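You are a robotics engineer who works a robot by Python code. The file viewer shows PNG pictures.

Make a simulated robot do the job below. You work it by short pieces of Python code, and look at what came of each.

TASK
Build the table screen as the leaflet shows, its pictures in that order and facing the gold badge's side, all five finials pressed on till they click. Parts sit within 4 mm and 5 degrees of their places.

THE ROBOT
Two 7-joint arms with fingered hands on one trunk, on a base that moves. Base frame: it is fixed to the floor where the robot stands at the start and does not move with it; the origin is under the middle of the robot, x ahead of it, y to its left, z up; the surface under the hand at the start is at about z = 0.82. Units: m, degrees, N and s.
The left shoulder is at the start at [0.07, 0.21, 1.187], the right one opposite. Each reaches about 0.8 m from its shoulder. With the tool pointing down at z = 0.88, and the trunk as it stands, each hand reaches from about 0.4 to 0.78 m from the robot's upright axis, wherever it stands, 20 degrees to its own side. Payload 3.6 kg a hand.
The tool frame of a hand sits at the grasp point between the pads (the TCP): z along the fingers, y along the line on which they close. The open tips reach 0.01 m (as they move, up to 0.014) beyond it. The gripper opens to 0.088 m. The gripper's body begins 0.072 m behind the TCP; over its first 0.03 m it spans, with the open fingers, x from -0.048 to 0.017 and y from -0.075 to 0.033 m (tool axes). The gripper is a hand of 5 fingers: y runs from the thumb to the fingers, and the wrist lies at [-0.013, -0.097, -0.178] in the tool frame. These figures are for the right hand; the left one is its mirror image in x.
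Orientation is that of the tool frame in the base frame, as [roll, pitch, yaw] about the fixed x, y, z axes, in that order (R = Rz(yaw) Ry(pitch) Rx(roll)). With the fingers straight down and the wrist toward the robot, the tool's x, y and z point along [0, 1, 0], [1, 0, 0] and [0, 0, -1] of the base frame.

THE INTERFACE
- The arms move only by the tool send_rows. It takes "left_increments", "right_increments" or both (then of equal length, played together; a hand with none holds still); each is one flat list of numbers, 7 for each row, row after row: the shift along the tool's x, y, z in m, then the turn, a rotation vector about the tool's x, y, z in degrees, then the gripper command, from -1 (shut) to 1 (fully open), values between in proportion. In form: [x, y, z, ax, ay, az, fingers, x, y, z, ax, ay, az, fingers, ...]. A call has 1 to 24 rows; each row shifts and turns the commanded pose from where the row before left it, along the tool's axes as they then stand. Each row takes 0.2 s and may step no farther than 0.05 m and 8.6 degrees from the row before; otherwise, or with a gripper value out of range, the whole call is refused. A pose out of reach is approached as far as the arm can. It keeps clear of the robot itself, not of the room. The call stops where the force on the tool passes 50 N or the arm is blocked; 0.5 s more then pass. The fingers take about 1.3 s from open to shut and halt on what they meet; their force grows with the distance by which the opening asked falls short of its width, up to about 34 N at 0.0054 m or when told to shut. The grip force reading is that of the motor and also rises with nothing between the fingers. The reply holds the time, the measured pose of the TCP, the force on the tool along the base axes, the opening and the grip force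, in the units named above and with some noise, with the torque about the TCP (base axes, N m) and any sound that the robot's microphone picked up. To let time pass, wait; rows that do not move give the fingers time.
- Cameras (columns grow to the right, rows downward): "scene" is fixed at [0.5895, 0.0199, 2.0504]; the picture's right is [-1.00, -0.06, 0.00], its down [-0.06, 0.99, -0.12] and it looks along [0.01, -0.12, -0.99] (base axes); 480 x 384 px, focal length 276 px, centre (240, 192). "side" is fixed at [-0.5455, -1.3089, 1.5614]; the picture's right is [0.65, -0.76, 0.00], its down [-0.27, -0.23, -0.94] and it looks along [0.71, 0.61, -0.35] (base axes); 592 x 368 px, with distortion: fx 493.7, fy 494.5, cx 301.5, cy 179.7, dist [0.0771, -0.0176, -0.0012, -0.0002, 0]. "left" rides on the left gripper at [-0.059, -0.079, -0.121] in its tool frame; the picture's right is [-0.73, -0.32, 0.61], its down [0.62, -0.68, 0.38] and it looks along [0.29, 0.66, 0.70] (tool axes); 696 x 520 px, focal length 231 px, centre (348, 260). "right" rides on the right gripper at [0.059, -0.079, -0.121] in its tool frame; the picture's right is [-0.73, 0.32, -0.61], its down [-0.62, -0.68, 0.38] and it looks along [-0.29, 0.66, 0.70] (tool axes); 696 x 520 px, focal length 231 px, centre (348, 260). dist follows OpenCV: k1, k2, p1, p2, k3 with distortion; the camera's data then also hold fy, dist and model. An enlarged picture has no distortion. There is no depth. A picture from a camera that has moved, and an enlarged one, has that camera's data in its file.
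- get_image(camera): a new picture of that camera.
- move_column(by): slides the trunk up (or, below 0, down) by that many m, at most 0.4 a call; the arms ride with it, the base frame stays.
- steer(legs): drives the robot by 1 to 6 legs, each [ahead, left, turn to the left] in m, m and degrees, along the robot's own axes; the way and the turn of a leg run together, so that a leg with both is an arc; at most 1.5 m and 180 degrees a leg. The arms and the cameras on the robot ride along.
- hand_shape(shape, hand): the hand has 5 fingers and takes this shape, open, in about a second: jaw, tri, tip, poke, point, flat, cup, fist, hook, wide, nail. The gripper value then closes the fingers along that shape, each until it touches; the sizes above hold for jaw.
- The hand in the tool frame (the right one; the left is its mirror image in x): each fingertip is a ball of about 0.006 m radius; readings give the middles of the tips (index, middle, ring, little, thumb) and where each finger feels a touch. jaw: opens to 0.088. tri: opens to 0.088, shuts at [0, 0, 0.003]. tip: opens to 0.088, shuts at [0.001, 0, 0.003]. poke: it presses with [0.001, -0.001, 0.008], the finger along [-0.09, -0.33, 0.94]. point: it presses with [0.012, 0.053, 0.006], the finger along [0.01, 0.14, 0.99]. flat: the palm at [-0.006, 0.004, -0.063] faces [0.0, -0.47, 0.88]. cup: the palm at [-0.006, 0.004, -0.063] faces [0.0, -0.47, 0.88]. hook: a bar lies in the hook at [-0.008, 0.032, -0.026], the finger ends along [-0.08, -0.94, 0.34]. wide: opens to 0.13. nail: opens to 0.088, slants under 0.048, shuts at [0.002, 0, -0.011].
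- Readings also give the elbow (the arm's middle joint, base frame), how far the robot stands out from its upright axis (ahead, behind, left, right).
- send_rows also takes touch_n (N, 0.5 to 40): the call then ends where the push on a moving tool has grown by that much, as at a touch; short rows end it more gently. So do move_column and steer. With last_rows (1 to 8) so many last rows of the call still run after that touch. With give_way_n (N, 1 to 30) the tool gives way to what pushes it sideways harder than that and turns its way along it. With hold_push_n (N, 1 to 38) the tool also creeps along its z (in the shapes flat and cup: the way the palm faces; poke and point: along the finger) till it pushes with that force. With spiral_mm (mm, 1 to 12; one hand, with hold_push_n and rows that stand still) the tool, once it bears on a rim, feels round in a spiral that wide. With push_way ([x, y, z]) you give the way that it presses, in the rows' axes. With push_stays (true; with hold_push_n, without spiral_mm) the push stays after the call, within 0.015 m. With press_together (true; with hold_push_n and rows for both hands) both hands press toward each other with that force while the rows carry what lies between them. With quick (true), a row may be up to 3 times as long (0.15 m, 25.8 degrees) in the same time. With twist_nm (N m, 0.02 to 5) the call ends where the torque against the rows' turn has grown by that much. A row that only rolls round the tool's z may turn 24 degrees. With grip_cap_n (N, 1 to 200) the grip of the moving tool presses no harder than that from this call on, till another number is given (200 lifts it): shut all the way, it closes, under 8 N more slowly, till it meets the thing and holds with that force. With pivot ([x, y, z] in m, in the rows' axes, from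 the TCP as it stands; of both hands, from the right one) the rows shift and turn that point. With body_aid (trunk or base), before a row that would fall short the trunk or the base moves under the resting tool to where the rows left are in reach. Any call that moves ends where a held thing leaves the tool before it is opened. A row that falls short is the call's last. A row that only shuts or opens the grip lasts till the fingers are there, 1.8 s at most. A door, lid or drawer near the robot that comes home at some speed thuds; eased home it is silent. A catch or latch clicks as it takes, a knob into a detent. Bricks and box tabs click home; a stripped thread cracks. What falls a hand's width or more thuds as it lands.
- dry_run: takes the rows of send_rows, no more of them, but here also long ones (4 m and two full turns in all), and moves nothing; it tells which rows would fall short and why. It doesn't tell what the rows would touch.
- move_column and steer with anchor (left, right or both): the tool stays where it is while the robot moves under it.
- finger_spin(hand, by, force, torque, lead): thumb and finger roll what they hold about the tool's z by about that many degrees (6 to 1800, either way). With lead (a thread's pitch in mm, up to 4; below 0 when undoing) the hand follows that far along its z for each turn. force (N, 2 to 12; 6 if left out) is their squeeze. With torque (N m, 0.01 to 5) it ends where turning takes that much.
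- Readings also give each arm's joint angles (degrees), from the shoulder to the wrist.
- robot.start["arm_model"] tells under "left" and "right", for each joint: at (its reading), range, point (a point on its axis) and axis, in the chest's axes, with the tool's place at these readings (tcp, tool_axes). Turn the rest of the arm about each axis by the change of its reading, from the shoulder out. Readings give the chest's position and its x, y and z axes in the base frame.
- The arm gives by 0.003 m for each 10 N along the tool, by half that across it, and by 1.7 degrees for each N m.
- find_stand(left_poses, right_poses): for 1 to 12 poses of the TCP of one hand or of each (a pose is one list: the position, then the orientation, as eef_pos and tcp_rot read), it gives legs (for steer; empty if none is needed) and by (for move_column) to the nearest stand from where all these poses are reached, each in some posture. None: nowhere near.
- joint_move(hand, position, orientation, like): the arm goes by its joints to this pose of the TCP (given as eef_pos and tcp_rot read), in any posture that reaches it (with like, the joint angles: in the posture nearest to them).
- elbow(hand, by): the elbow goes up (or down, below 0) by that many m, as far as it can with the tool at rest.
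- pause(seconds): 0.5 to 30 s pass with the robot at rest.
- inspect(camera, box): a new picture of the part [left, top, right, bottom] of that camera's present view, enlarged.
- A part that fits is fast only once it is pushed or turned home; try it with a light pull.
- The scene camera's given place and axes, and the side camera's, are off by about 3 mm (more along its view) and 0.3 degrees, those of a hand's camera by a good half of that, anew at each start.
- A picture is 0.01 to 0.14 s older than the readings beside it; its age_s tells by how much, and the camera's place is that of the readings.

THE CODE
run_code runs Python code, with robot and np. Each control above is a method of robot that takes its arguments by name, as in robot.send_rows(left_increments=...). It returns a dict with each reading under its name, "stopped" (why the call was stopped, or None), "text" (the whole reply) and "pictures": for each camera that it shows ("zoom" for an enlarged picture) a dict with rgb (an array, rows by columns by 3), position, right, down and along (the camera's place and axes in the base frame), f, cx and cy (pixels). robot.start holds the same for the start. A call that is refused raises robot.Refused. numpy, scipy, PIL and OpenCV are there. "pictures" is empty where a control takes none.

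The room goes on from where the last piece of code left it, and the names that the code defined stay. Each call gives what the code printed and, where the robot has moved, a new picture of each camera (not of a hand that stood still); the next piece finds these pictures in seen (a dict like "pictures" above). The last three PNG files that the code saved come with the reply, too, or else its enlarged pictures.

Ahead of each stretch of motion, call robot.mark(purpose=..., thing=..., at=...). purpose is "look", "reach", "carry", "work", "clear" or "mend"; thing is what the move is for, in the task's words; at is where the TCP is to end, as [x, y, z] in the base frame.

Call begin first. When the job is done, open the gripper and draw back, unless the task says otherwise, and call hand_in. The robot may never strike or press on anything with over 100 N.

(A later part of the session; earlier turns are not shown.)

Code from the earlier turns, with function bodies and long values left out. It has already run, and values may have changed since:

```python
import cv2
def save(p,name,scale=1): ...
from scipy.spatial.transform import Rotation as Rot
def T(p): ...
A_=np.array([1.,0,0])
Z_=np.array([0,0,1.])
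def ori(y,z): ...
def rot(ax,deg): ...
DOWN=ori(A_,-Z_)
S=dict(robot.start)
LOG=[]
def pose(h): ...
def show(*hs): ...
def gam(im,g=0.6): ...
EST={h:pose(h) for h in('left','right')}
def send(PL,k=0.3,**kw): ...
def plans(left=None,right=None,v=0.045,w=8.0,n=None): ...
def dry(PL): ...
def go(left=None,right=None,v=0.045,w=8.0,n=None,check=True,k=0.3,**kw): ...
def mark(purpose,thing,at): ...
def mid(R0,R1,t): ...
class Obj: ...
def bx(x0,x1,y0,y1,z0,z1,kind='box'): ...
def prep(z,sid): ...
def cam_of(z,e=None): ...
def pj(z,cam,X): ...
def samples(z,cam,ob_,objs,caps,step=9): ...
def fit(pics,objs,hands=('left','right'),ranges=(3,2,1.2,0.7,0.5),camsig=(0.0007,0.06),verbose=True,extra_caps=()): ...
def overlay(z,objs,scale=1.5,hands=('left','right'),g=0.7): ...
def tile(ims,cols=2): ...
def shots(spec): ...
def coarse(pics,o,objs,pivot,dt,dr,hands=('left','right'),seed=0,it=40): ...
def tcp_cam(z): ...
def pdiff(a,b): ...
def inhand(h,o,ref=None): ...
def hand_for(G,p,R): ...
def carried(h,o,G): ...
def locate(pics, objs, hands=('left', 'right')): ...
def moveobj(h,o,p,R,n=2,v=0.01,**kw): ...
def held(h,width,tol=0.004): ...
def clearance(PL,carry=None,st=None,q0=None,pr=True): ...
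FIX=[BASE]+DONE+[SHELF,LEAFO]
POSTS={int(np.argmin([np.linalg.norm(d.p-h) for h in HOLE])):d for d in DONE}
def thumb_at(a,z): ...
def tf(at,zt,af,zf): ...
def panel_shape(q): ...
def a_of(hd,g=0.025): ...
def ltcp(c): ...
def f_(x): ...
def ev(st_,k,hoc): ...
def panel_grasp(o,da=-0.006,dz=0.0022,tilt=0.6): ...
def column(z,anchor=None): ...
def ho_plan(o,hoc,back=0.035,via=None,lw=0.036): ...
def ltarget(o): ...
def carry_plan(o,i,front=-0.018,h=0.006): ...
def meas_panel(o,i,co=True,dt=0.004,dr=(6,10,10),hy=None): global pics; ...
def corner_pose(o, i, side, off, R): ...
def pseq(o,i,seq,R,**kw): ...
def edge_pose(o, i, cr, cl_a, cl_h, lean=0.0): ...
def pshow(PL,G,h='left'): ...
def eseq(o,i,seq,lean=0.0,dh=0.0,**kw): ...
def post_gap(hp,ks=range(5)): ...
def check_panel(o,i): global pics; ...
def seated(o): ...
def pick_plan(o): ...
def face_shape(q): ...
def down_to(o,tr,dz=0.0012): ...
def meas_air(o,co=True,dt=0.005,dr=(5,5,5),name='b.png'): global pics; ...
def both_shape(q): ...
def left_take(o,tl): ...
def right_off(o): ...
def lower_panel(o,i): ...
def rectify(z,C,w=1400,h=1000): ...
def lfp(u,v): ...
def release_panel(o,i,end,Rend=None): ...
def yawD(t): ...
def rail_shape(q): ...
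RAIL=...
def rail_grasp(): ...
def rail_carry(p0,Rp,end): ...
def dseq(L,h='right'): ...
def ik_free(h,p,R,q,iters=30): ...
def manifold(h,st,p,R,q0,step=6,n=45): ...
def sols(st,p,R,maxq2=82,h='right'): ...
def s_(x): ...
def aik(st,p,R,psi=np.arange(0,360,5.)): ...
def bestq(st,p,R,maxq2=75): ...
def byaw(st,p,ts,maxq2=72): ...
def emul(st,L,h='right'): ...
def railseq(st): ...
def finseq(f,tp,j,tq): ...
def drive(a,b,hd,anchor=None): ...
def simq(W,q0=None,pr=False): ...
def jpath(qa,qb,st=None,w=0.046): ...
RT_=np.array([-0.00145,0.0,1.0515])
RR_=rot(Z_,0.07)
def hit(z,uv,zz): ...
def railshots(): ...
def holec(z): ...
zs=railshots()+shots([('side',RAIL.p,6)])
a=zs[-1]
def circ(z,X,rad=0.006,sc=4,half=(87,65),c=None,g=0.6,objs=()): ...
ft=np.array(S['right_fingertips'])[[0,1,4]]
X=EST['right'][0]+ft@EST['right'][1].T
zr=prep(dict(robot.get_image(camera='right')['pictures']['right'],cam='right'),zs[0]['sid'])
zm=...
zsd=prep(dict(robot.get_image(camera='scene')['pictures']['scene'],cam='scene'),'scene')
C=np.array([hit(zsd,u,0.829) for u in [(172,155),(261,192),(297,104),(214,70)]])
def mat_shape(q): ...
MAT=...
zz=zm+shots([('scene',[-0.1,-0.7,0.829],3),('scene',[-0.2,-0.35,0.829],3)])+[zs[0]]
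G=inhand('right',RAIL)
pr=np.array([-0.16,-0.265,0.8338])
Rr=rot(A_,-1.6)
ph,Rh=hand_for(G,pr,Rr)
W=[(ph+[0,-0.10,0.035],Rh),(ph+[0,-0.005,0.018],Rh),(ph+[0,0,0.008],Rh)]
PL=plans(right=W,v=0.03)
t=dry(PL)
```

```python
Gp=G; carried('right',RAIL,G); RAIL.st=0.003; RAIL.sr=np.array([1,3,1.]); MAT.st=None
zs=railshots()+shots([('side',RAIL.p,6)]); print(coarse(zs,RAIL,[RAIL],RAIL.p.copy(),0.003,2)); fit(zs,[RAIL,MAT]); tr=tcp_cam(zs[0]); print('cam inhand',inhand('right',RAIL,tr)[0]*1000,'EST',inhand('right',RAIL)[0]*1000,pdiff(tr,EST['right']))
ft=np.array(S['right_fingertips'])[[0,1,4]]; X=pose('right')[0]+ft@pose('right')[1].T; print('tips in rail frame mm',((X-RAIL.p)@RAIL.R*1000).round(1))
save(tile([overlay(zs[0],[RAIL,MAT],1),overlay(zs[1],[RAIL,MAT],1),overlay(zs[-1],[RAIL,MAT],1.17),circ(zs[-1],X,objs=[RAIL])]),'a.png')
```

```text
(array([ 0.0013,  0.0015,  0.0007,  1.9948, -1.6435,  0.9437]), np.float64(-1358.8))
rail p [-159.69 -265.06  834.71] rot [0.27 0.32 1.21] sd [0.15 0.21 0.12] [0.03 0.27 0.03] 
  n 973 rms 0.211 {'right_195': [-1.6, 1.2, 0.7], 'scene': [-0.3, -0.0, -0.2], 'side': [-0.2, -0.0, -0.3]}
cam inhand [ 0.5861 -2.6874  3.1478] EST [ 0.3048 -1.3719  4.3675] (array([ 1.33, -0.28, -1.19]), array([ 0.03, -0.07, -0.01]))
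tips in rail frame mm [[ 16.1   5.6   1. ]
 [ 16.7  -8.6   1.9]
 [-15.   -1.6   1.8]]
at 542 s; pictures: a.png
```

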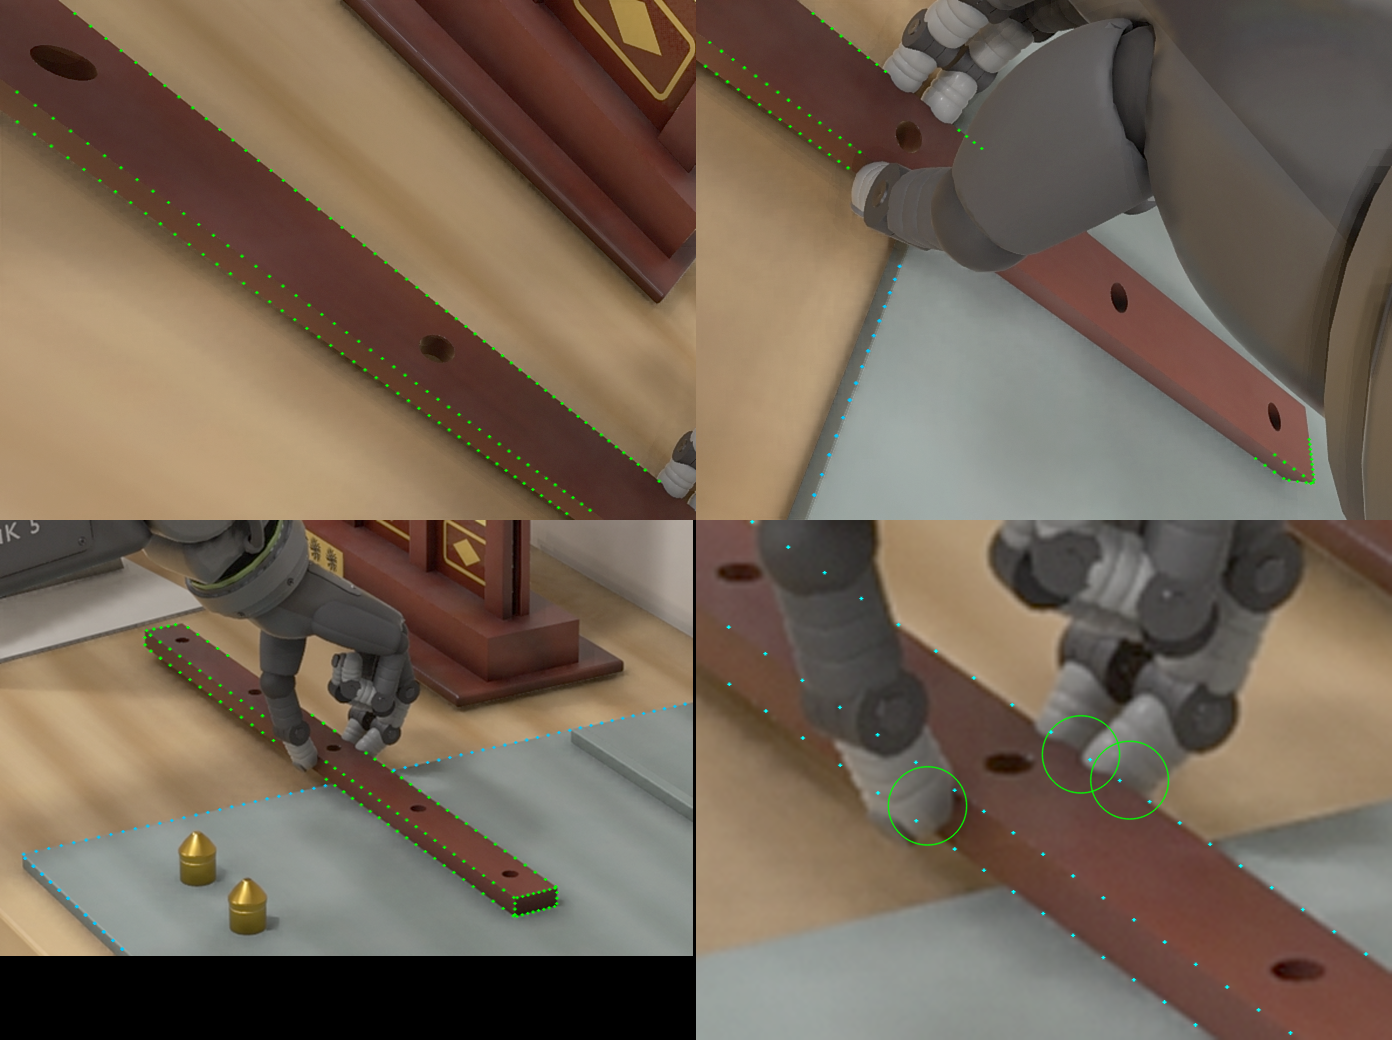

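```python
p,R=EST['right']; off=EST['right'][0]-pose('right')[0]; print(off)
mark('mend','top rail',[-0.159,-0.265,0.8337])
send({'right':[(p-[0,0,0.0008],R,0.0),(p-[0,0,0.0008],R,0.031)]},k=0)
RAIL.R=rot(A_,-1.6)@rot(Z_,1.2); RAIL.p[2]=0.8335; RAIL.st=0.002; RAIL.sr=np.array([1,1,1.])
zs=railshots(); fit(zs,[RAIL,MAT]); show('right')
save(tile([overlay(zs[0],[RAIL,MAT],1),overlay(zs[1],[RAIL,MAT],1),overlay(zs[4],[RAIL,MAT],1.17),overlay(zs[5],[RAIL,MAT],1.17)]),'a.png')
```

```text
[-0.0003  0.0016 -0.0001]
  >> right joints allow a turn about the tool's z of [80.0, -110.0]
rail p [-159.92 -265.43  832.95] rot [-2.06 -0.4   1.73] sd [0.17 0.22 0.13] [0.03 0.31 0.03] 
  n 783 rms 0.228 {'right_197': [-0.0, 1.0, 0.8], 'scene': [-0.3, -0.0, -0.1], 'side': [-0.2, -0.0, -0.3]}
right p [-0.1588 -0.2647  0.8391] y [1.    0.014 0.017] z [ 0.018 -0.008 -1.   ] w 0.0319 gf 0.1 F [-0.1 -0.1  0.3] q [ -3  33   0  98  28 -56   8] el [-0.55 -0.3   1.02]
at 544 s; pictures: scene, right, side, a.png
```

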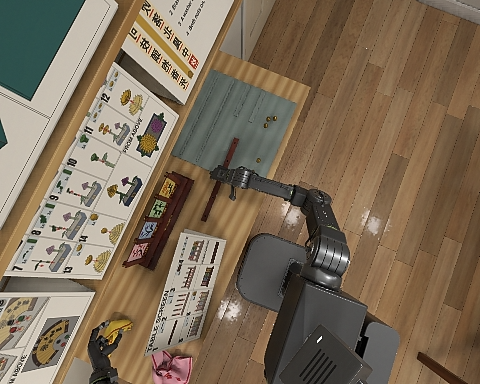

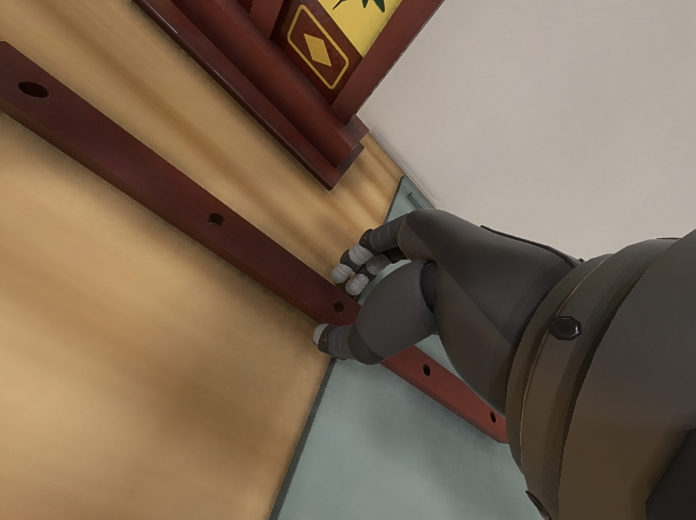

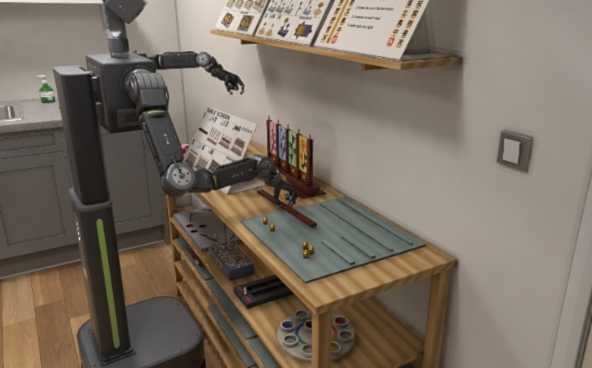

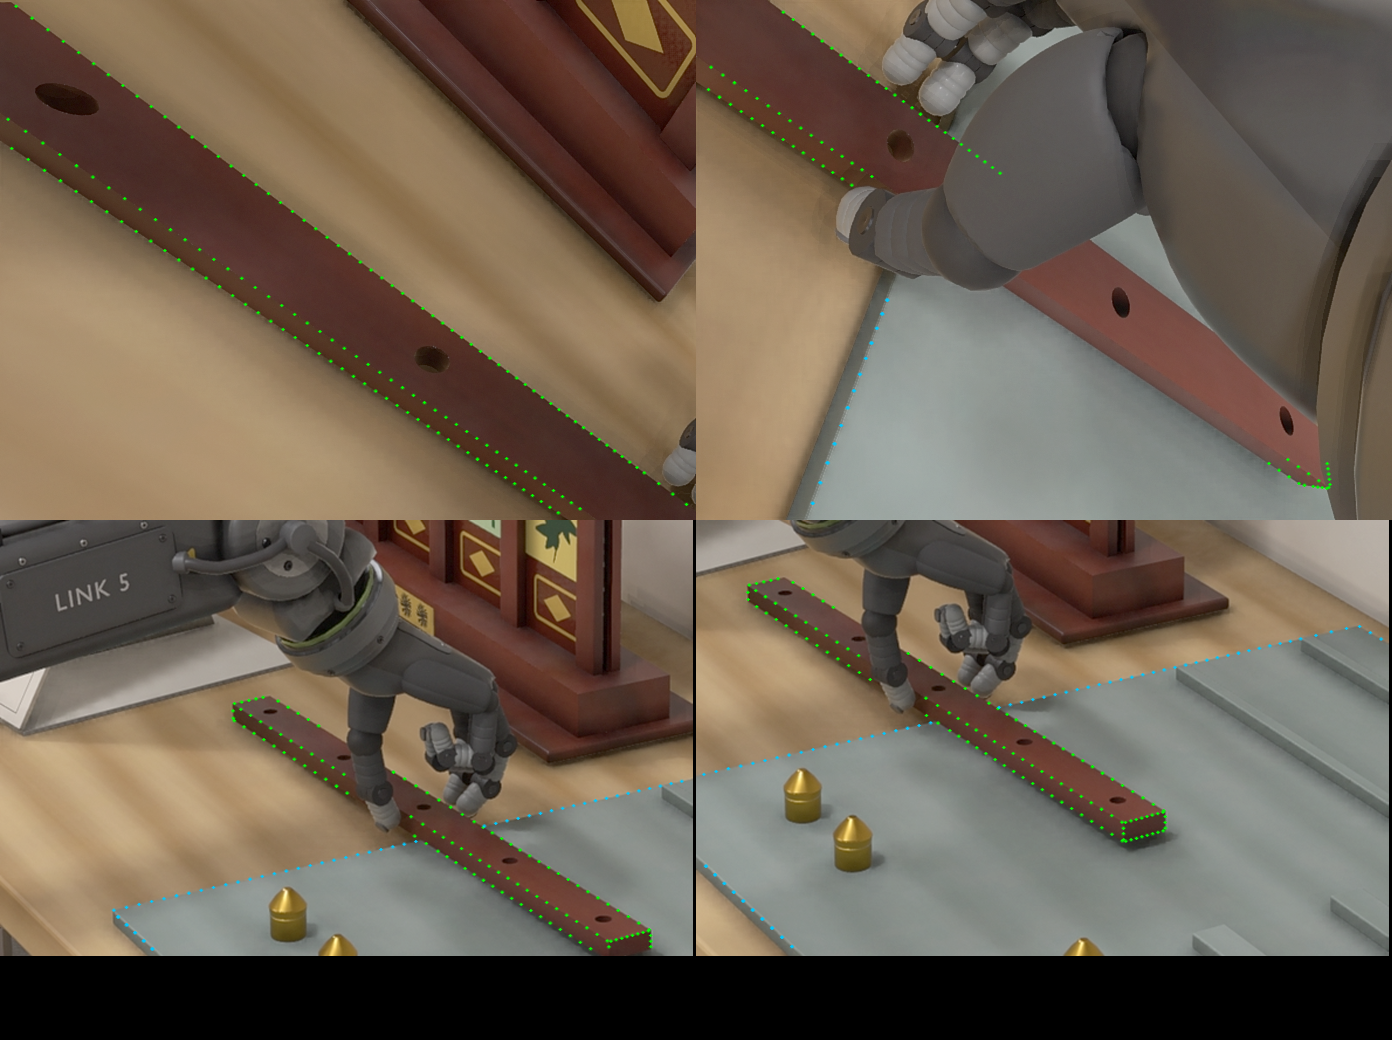

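```python
Rg=rot(RAIL.R[:,1],-1.0)@ori(RAIL.R[:,0],-RAIL.R[:,2]); pg=RAIL.p+Rg@[0,0.0008,-0.0010]; print(pg)
p,R=EST['right']
send({'right':[((p+pg)/2,mid(R,Rg,0.5),0.031),(pg,Rg,0.031),(pg,Rg,0.031),(pg,Rg,0.0)]},k=0,grip_cap_n=7.5); show('right'); print(S['right_fingertips'])
zs=railshots()+shots([('side',RAIL.p,6)]); RAIL.sr=np.array([1,3,1.]); fit(zs,[RAIL,MAT]); tr=tcp_cam(zs[0]); print('cam inhand',inhand('right',RAIL,tr)[0]*1000,'EST',inhand('right',RAIL)[0]*1000,pdiff(tr,EST['right']))
ft=np.array(S['right_fingertips'])[[0,1,4]]; X=pose('right')[0]+ft@pose('right')[1].T; print('tips in rail frame mm',((X-RAIL.p)@RAIL.R*1000).round(1))
save(tile([overlay(zs[0],[RAIL,MAT],1),overlay(zs[1],[RAIL,MAT],1),overlay(zs[-1],[RAIL,MAT],1.17),circ(zs[-1],X,objs=[RAIL])]),'a.png')
```

```text
[-0.1591 -0.2654  0.834 ]
  >> left_mean force [-0.04, 0.01, 0.14]
  >> right_mean force [-0.1, 0.08, 0.22]
  >> right_touch [[0.0074, 0.0117, 0.0029], [-0.0077, 0.0115, 0.0032], None, None, [0.0004, -0.0124, 0.0015]]
  >> right joints allow a turn about the tool's z of [80.0, -120.0]
right p [-0.1591 -0.2662  0.8356] y [0.999 0.025 0.026] z [ 0.027 -0.032 -0.999] w 0.0217 gf 8.0 F [ 0.5  0.7 -0.9] q [ -3  33   0  98  26 -55   7] el [-0.56 -0.3   1.02]
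[[0.0068, 0.0164, 0.0031], [-0.0067, 0.0159, 0.0036], [-0.0207, -0.0057, -0.0486], [-0.0304, -0.0065, -0.0546], [0.0015, -0.0155, 0.0018]]
rail p [-159.77 -265.02  832.89] rot [-2.06 -0.15  0.31] sd [0.16 0.22 0.13] [0.03 0.26 0.03] 
  n 979 rms 0.197 {'right_198': [-0.8, 0.1, -0.2], 'scene': [-0.2, 0.0, -0.2], 'side': [-0.1, -0.0, -0.3]}
cam inhand [ 1.1107 -1.4027 -0.6381] EST [ 0.4094 -0.638   1.0503] (array([ 0.82, -0.75, -1.65]), array([ 0.23, -0.08, -0.5 ]))
tips in rail frame mm [[ 17.    5.9  -0. ]
 [ 16.8  -7.6  -0.6]
 [-14.8  -0.    0.5]]
at 546 s; pictures: scene, right, side, a.png
```

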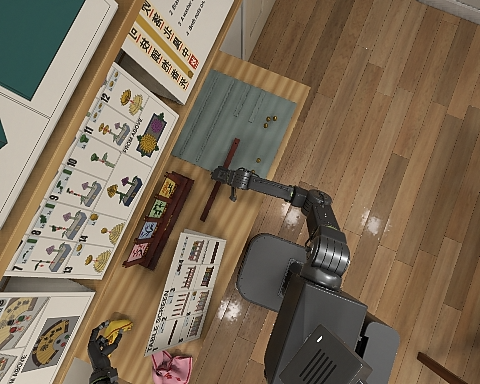

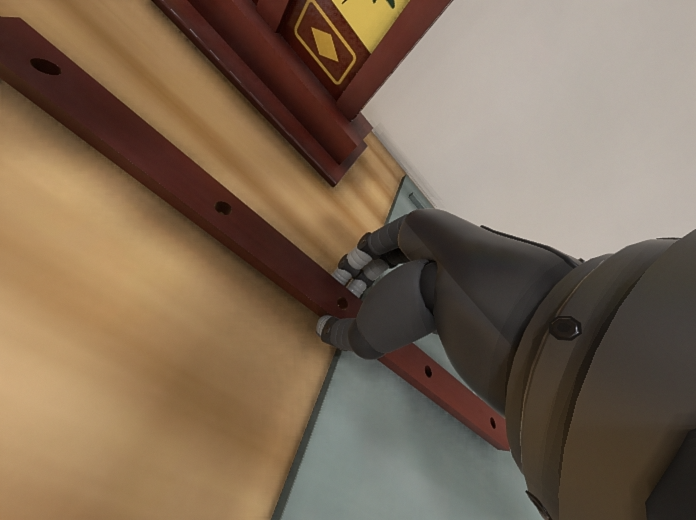

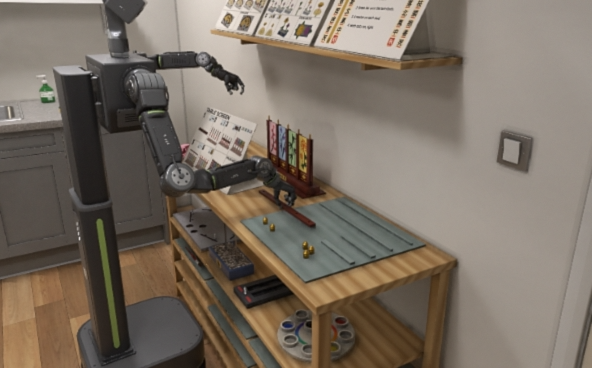

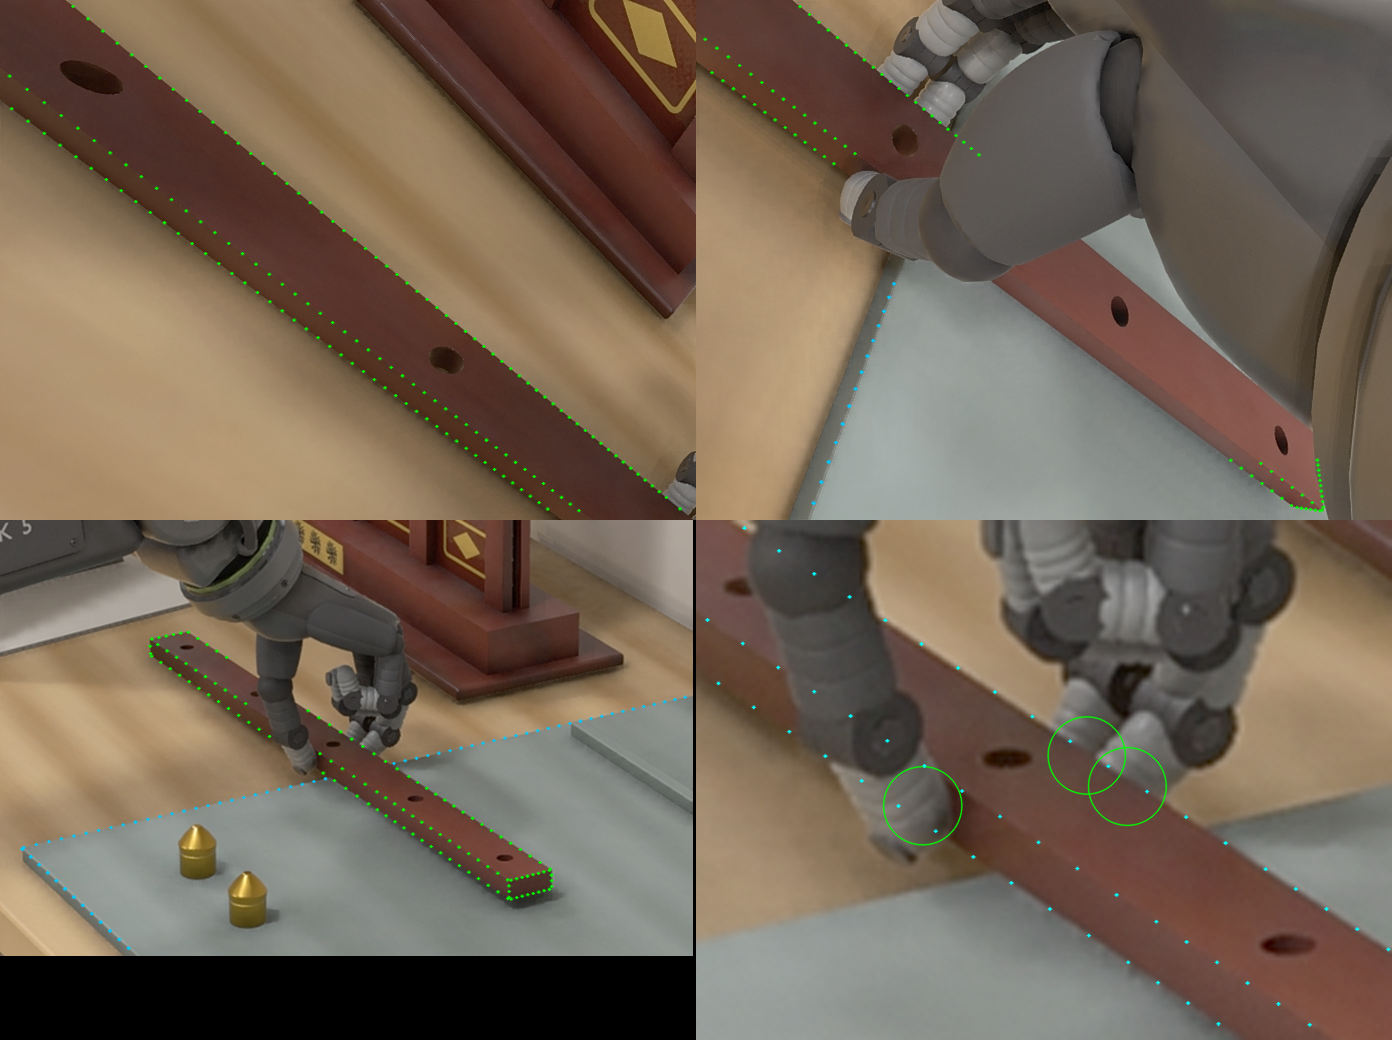

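```python
Gc0=inhand('right',RAIL,tr); G=inhand('right',RAIL); ph,Rh=hand_for(G,RT_+[0,0,0.036],RR_); p=EST['right'][0]
W=[(p+[0.002,0,0.025],None),([-0.125,-0.265,0.95],Rh)]
W2=[([-0.085,-0.255,1.05],Rh),([-0.05,-0.20,1.108],Rh),(ph+[-0.004,-0.05,0.018],Rh),(ph,Rh)]
PL=plans(right=W+W2,v=0.03); t=dry(PL); print(t); res,_=clearance(PL,carry=('right',RAIL,G)); assert t.startswith('every')
mark('carry','top rail',RT_+[0,0,0.001]); go(right=W,v=0.025); show('right'); print(held('right',0.024)); carried('right',RAIL,G)
zs=railshots(); RAIL.st=0.003; RAIL.sr=np.array([1.5,3,1.5]); print(coarse(zs,RAIL,[RAIL],RAIL.p.copy(),0.003,2.5)); fit(zs,[RAIL,MAT]); tr=tcp_cam(zs[0]); Gc=inhand('right',RAIL,tr)
print('cam inhand',Gc[0]*1000,np.degrees(Rot.from_matrix(Gc[1]@Gc0[1].T).as_rotvec()).round(2),pdiff(tr,EST['right']))
save(tile([overlay(zs[0],[RAIL,MAT],1),overlay(zs[1],[RAIL,MAT],1),overlay(zs[4],[RAIL,MAT],1.17),overlay(zs[5],[RAIL,MAT],1.17)]),'a.png')
```

```text
every row is in reach
n 19 {'Ljm': (31, 18), 'Rjm': (14, 10), 'Rpost': (9, 18), 'Rtable': (8, 0), 'Rshelf': (46, 15), 'o-post': (18, 18), 'o-table': (7, 0)} {'right': [94, 29, -99, 81, 61, -63, 63]}
  >> right_touch [[0.0074, 0.0124, 0.0026], [-0.007, 0.0123, 0.0026], None, None, [-0.0003, -0.0125, 0.002]]
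  >> right joints allow a turn about the tool's z of [20.0, -90.0]
right p [-0.1249 -0.2652  0.9501] y [0.999 0.021 0.024] z [ 0.024  0.002 -1.   ] w 0.0208 gf 8.1 F [ 0.3  0.  -1.3] q [  8  41   0 106  35 -71  13] el [-0.51 -0.33  1.05]
True
(array([ 0.0003, -0.0003, -0.0009,  0.7082, -2.4212,  0.2489]), np.float64(-1205.6))
rail p [-125.36 -265.3   948.21] rot [ 0.82 -0.74  0.24] sd [0.22 0.21 0.14] [0.03 0.31 0.03] 
  n 815 rms 0.234 {'right_200': [-1.0, -0.6, 1.4], 'scene': [-0.4, -0.1, -0.3], 'side': [-0.1, 0.1, -0.1]}
cam inhand [ 0.2834 -1.4004 -0.0663] [-0.51  0.89  0.02] (array([ 1.02, -0.5 , -1.85]), array([ 0.12, -0.27, -0.25]))
at 547 s; pictures: scene, right, side, a.png
```

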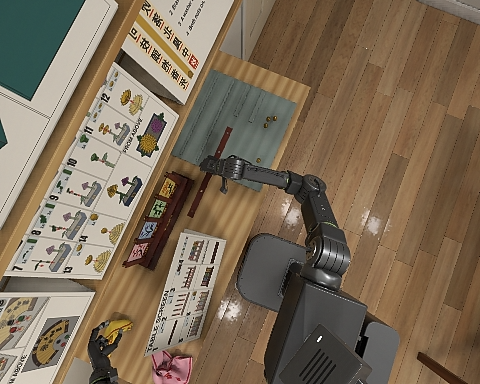

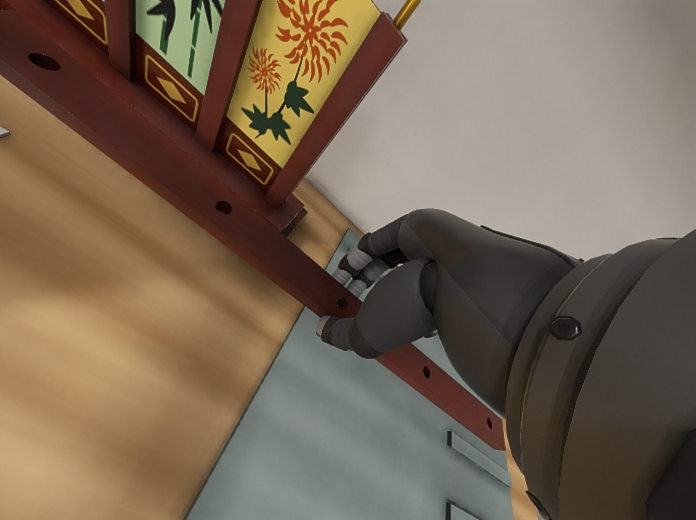

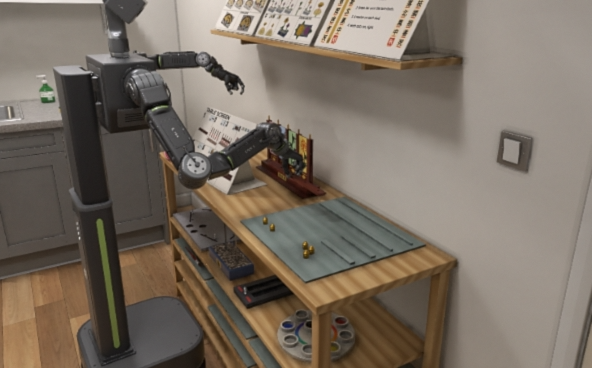

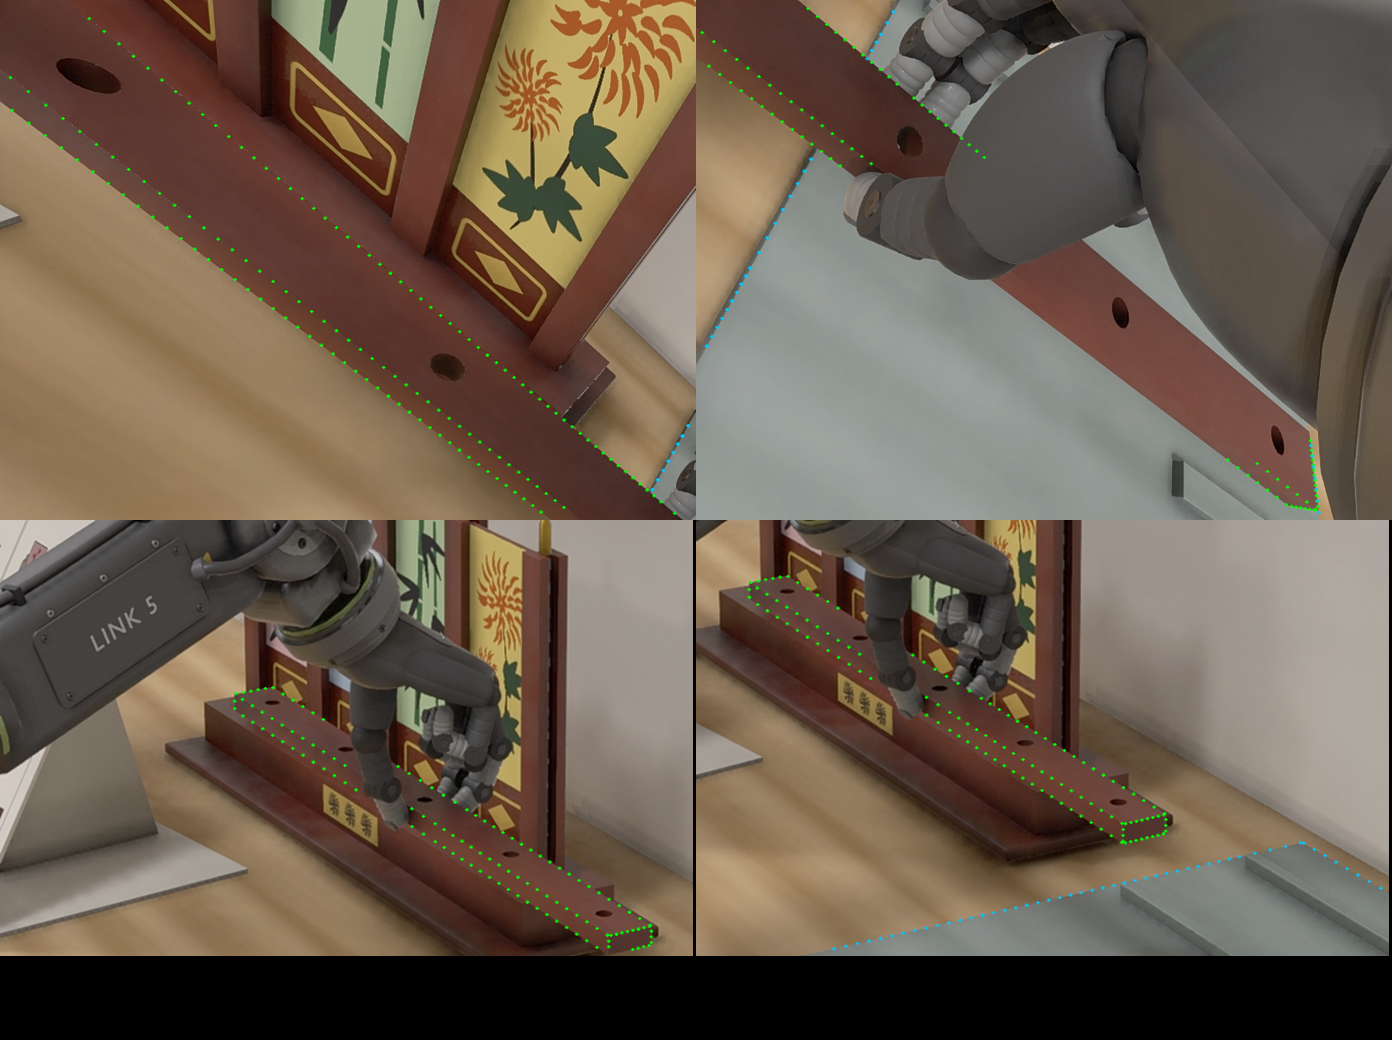

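```python
G=inhand('right',RAIL); ph,Rh=hand_for(G,RT_+[0,0,0.035],RR_)
W2=[([-0.085,-0.255,1.05],Rh),([-0.05,-0.20,1.108],Rh),(ph+[-0.004,-0.05,0.018],Rh),(ph,Rh)]
PL=plans(right=W2,v=0.028); t=dry(PL); print(t); res,_=clearance(PL,carry=('right',RAIL,G)); assert t.startswith('every')
print(dry({'right':PL['right']+[(ph-[0,0,0.036],Rh,0.0)]}))
send(PL); show('right'); print(held('right',0.024)); carried('right',RAIL,G)
def railshots2():
    return shots([('right',[0,0.12,1.06],2.0),('right',[0,-0.06,1.06],2.5),('left',[0,0.14,1.05],3.5),('left',[0,-0.09,1.05],5),('side',[0,0.0,1.05],6),('side',[0,-0.12,1.05],6),('scene',[0,0.11,1.05],6),('scene',[0,-0.11,1.05],6)])
zs=railshots2(); locate(zs,FIX+[RAIL]); RAIL.st=0.003; RAIL.sr=np.array([1.5,3,1.5]); print(coarse(zs,RAIL,FIX+[RAIL],RAIL.p.copy(),0.003,2.5)); fit(zs,FIX+[RAIL]); tr=tcp_cam(zs[0]); Gc=inhand('right',RAIL,tr)
print('cam inhand',Gc[0]*1000,np.degrees(Rot.from_matrix(Gc[1]@Gc0[1].T).as_rotvec()).round(2),pdiff(tr,EST['right']))
def holes():
    for i in range(5): print('  hole',i,((RAIL.w([0,-0.176+0.088*i,-0.0049])-POSTS[i].w([0,0,0.2109]))*1000).round(1))
holes(); save(tile([overlay(zs[i],FIX+[RAIL],1.2 if i<4 else 1.4) for i in (0,1,2,4)]),'a.png')
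```

```text
every row is in reach
n 16 {'Ljm': (31, 15), 'Rjm': (13, 6), 'Rpost': (8, 15), 'Rshelf': (44, 12), 'o-post': (17, 15)} {'right': [95, 28, -100, 80, 62, -64, 63]}
every row is in reach
  >> right_touch [[0.0073, 0.0114, 0.003], [-0.0068, 0.0117, 0.0033], None, None, [0.0002, -0.0123, 0.002]]
  >> right joints allow a turn about the tool's z of [70.0, -90.0]
right p [0.0001 0.001  1.0894] y [1.    0.023 0.007] z [ 0.007 -0.009 -1.   ] w 0.0208 gf 7.3 F [ 0.2  0.3 -1.2] q [ 86  29 -85  82  54 -72  59] el [-0.29 -0.24  1.26]
True
(array([ 0.0008,  0.0022,  0.0009, -0.2798,  0.7005,  0.0838]), np.float64(-2492.0))
rail p [  -0.18    2.42 1087.58] rot [-0.18  1.1   0.19] sd [0.06 0.12 0.07] [0.02 0.21 0.02] 
  n 5096 rms 0.343 {'left_201': [-0.4, -0.9, 1.1], 'right_201': [-1.4, -0.1, -0.5], 'scene': [0.2, 0.1, -0.1], 'side': [-0.0, -0.2, 0.1]}
cam inhand [ 0.8722 -1.2935  0.0904] [0.25 0.65 0.08] (array([ 1.84,  1.08, -0.95]), array([ 0.1 ,  0.01, -0.08]))
  hole 0 [ 1.6  2.5 15.2]
  hole 1 [ 1.2  2.5 14.9]
  hole 2 [ 1.1  2.4 14.7]
  hole 3 [ 1.1  2.4 14.4]
  hole 4 [ 0.9  2.2 14.2]
at 552 s; pictures: scene, right, side, a.png
```

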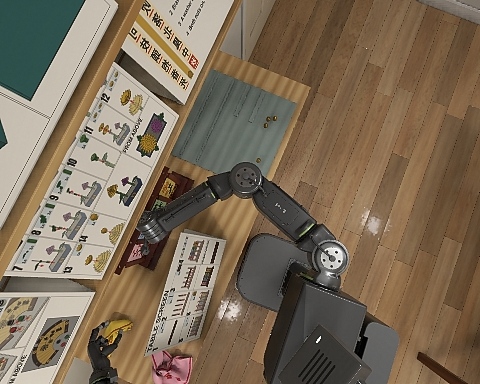

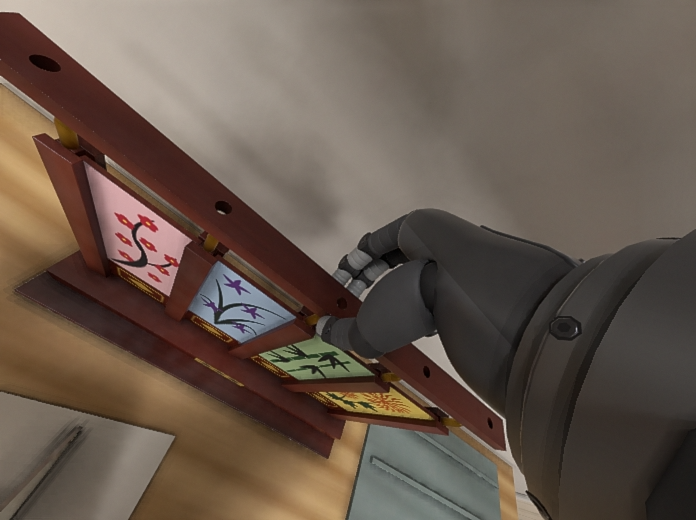

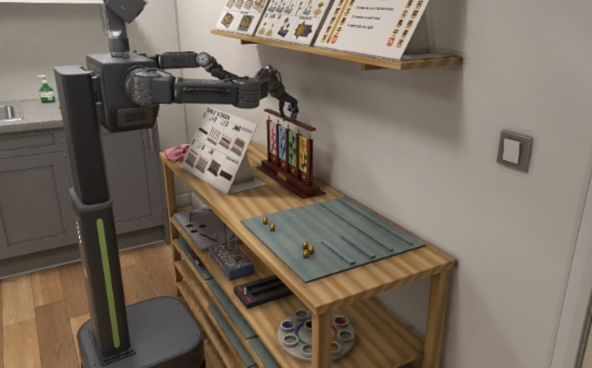

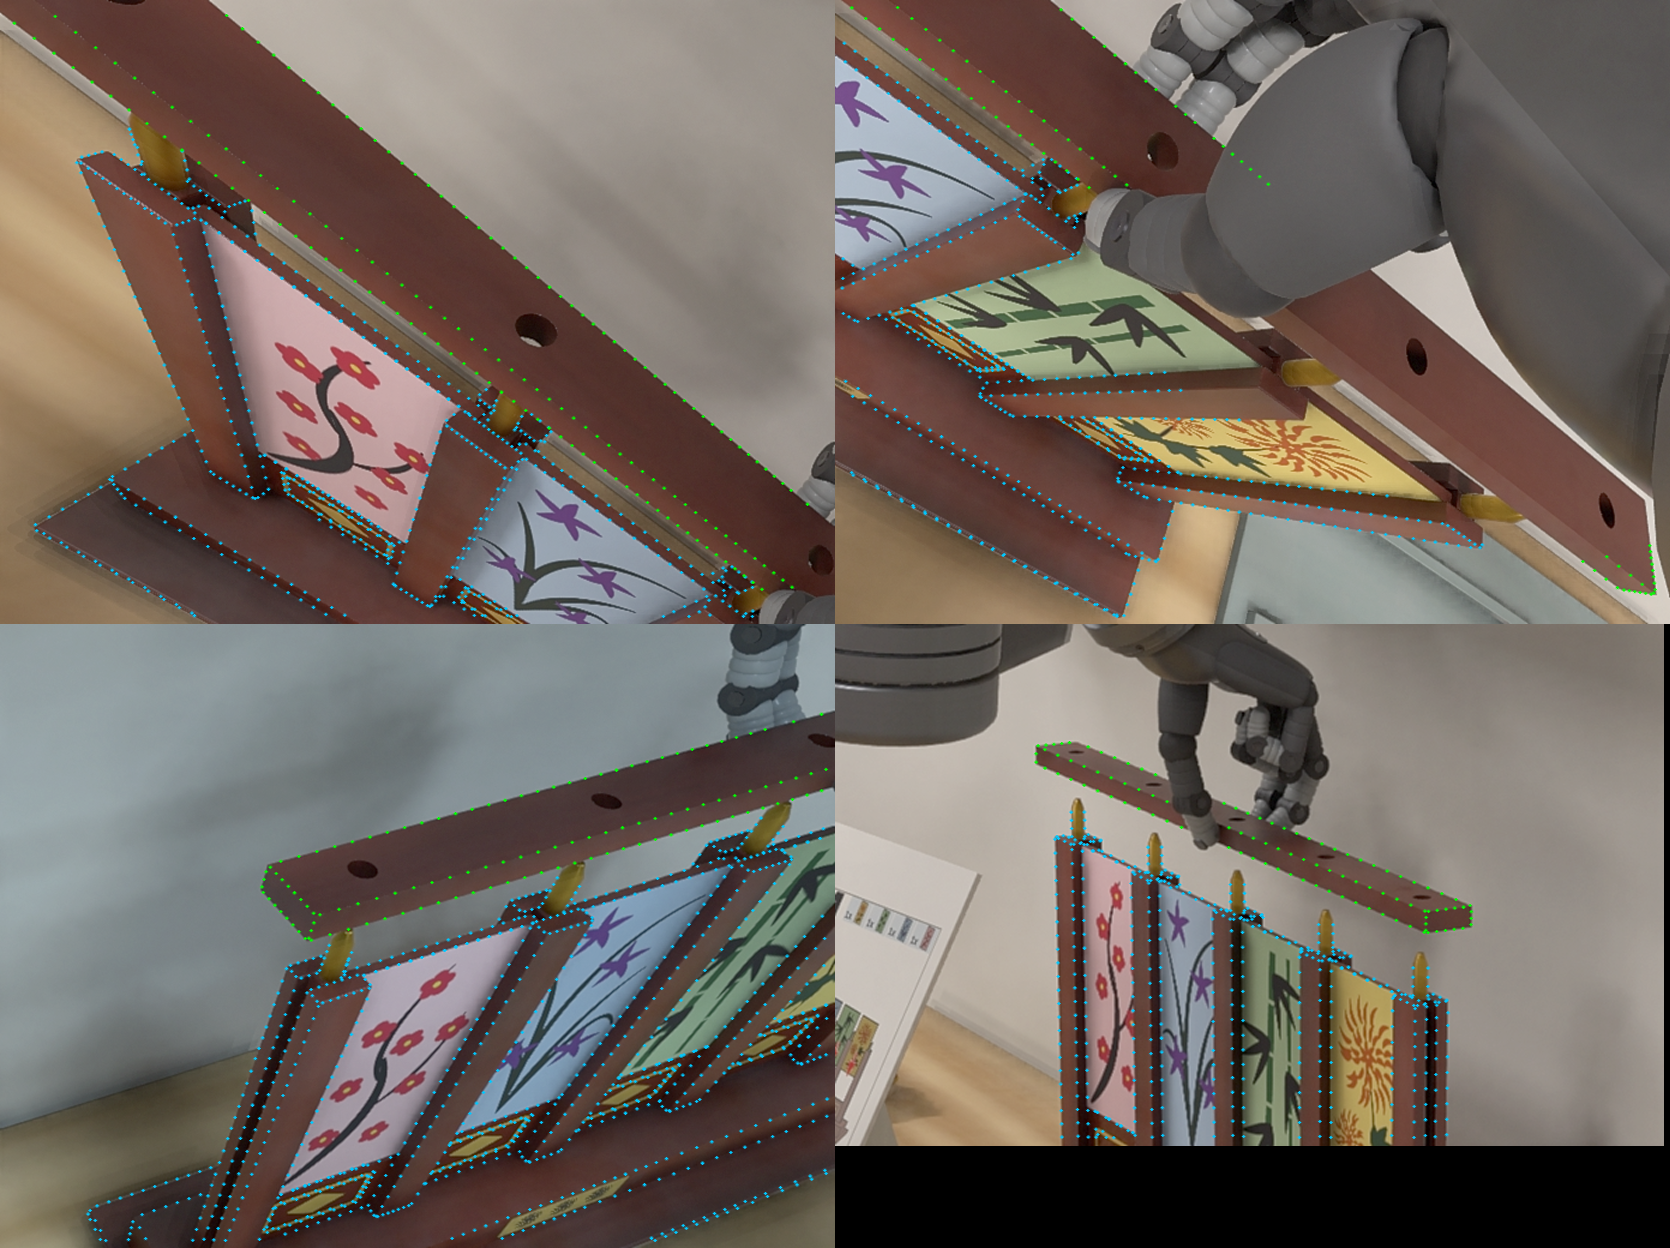

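```python
def railmeas(ix=(0,1,2,4),co=False):
    global zs,tr
    zs=railshots2(); locate(zs,FIX+[RAIL]); RAIL.st=0.002; RAIL.sr=np.array([1.0,2,1.0])
    if co: print(coarse(zs,RAIL,FIX+[RAIL],RAIL.p.copy(),0.003,2))
    fit(zs,FIX+[RAIL]); tr=tcp_cam(zs[0]); Gc=inhand('right',RAIL,tr)
    print('cam inhand',Gc[0]*1000,np.degrees(Rot.from_matrix(Gc[1]@Gc0[1].T).as_rotvec()).round(2),pdiff(tr,EST['right'])); holes()
    save(tile([overlay(zs[i],FIX+[RAIL],1.2 if i<4 else 1.4) for i in ix]),'a.png')
moveobj('right',RAIL,np.r_[RT_[:2],1.0755],RR_,n=3,v=0.006); show('right'); railmeas()
```

```text
>> right_touch [[0.0074, 0.0118, 0.0027], [-0.007, 0.0117, 0.0032], None, None, [0.0004, -0.012, 0.002]]
  >> right joints allow a turn about the tool's z of [70.0, -90.0]
right p [-0.0024 -0.0028  1.0775] y [1.    0.014 0.028] z [ 0.028 -0.008 -1.   ] w 0.021 gf 7.4 F [-0.6 -0.2 -0.4] q [ 84  30 -85  84  51 -71  61] el [-0.29 -0.25  1.25]
rail p [  -2.32   -1.48 1076.11] rot [-0.23 -0.12 -0.22] sd [0.06 0.12 0.07] [0.02 0.23 0.02] 
  n 4609 rms 0.349 {'left_202': [-0.5, -0.9, 1.1], 'right_202': [-0.6, -0.4, -0.6], 'scene': [0.0, 0.2, -0.4], 'side': [-0.1, -0.1, 0.1]}
cam inhand [ 0.8452 -1.331   0.0145] [0.13 0.56 0.12] (array([ 1.03, -0.38, -0.36]), array([-0.04,  0.01, -0.32]))
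  hole 0 [-1.7 -1.4  3.9]
  hole 1 [-1.4 -1.4  3.5]
  hole 2 [-0.9 -1.5  3.2]
  hole 3 [-0.3 -1.5  2.8]
  hole 4 [ 0.1 -1.7  2.5]
at 553 s; pictures: scene, right, side, a.png
```

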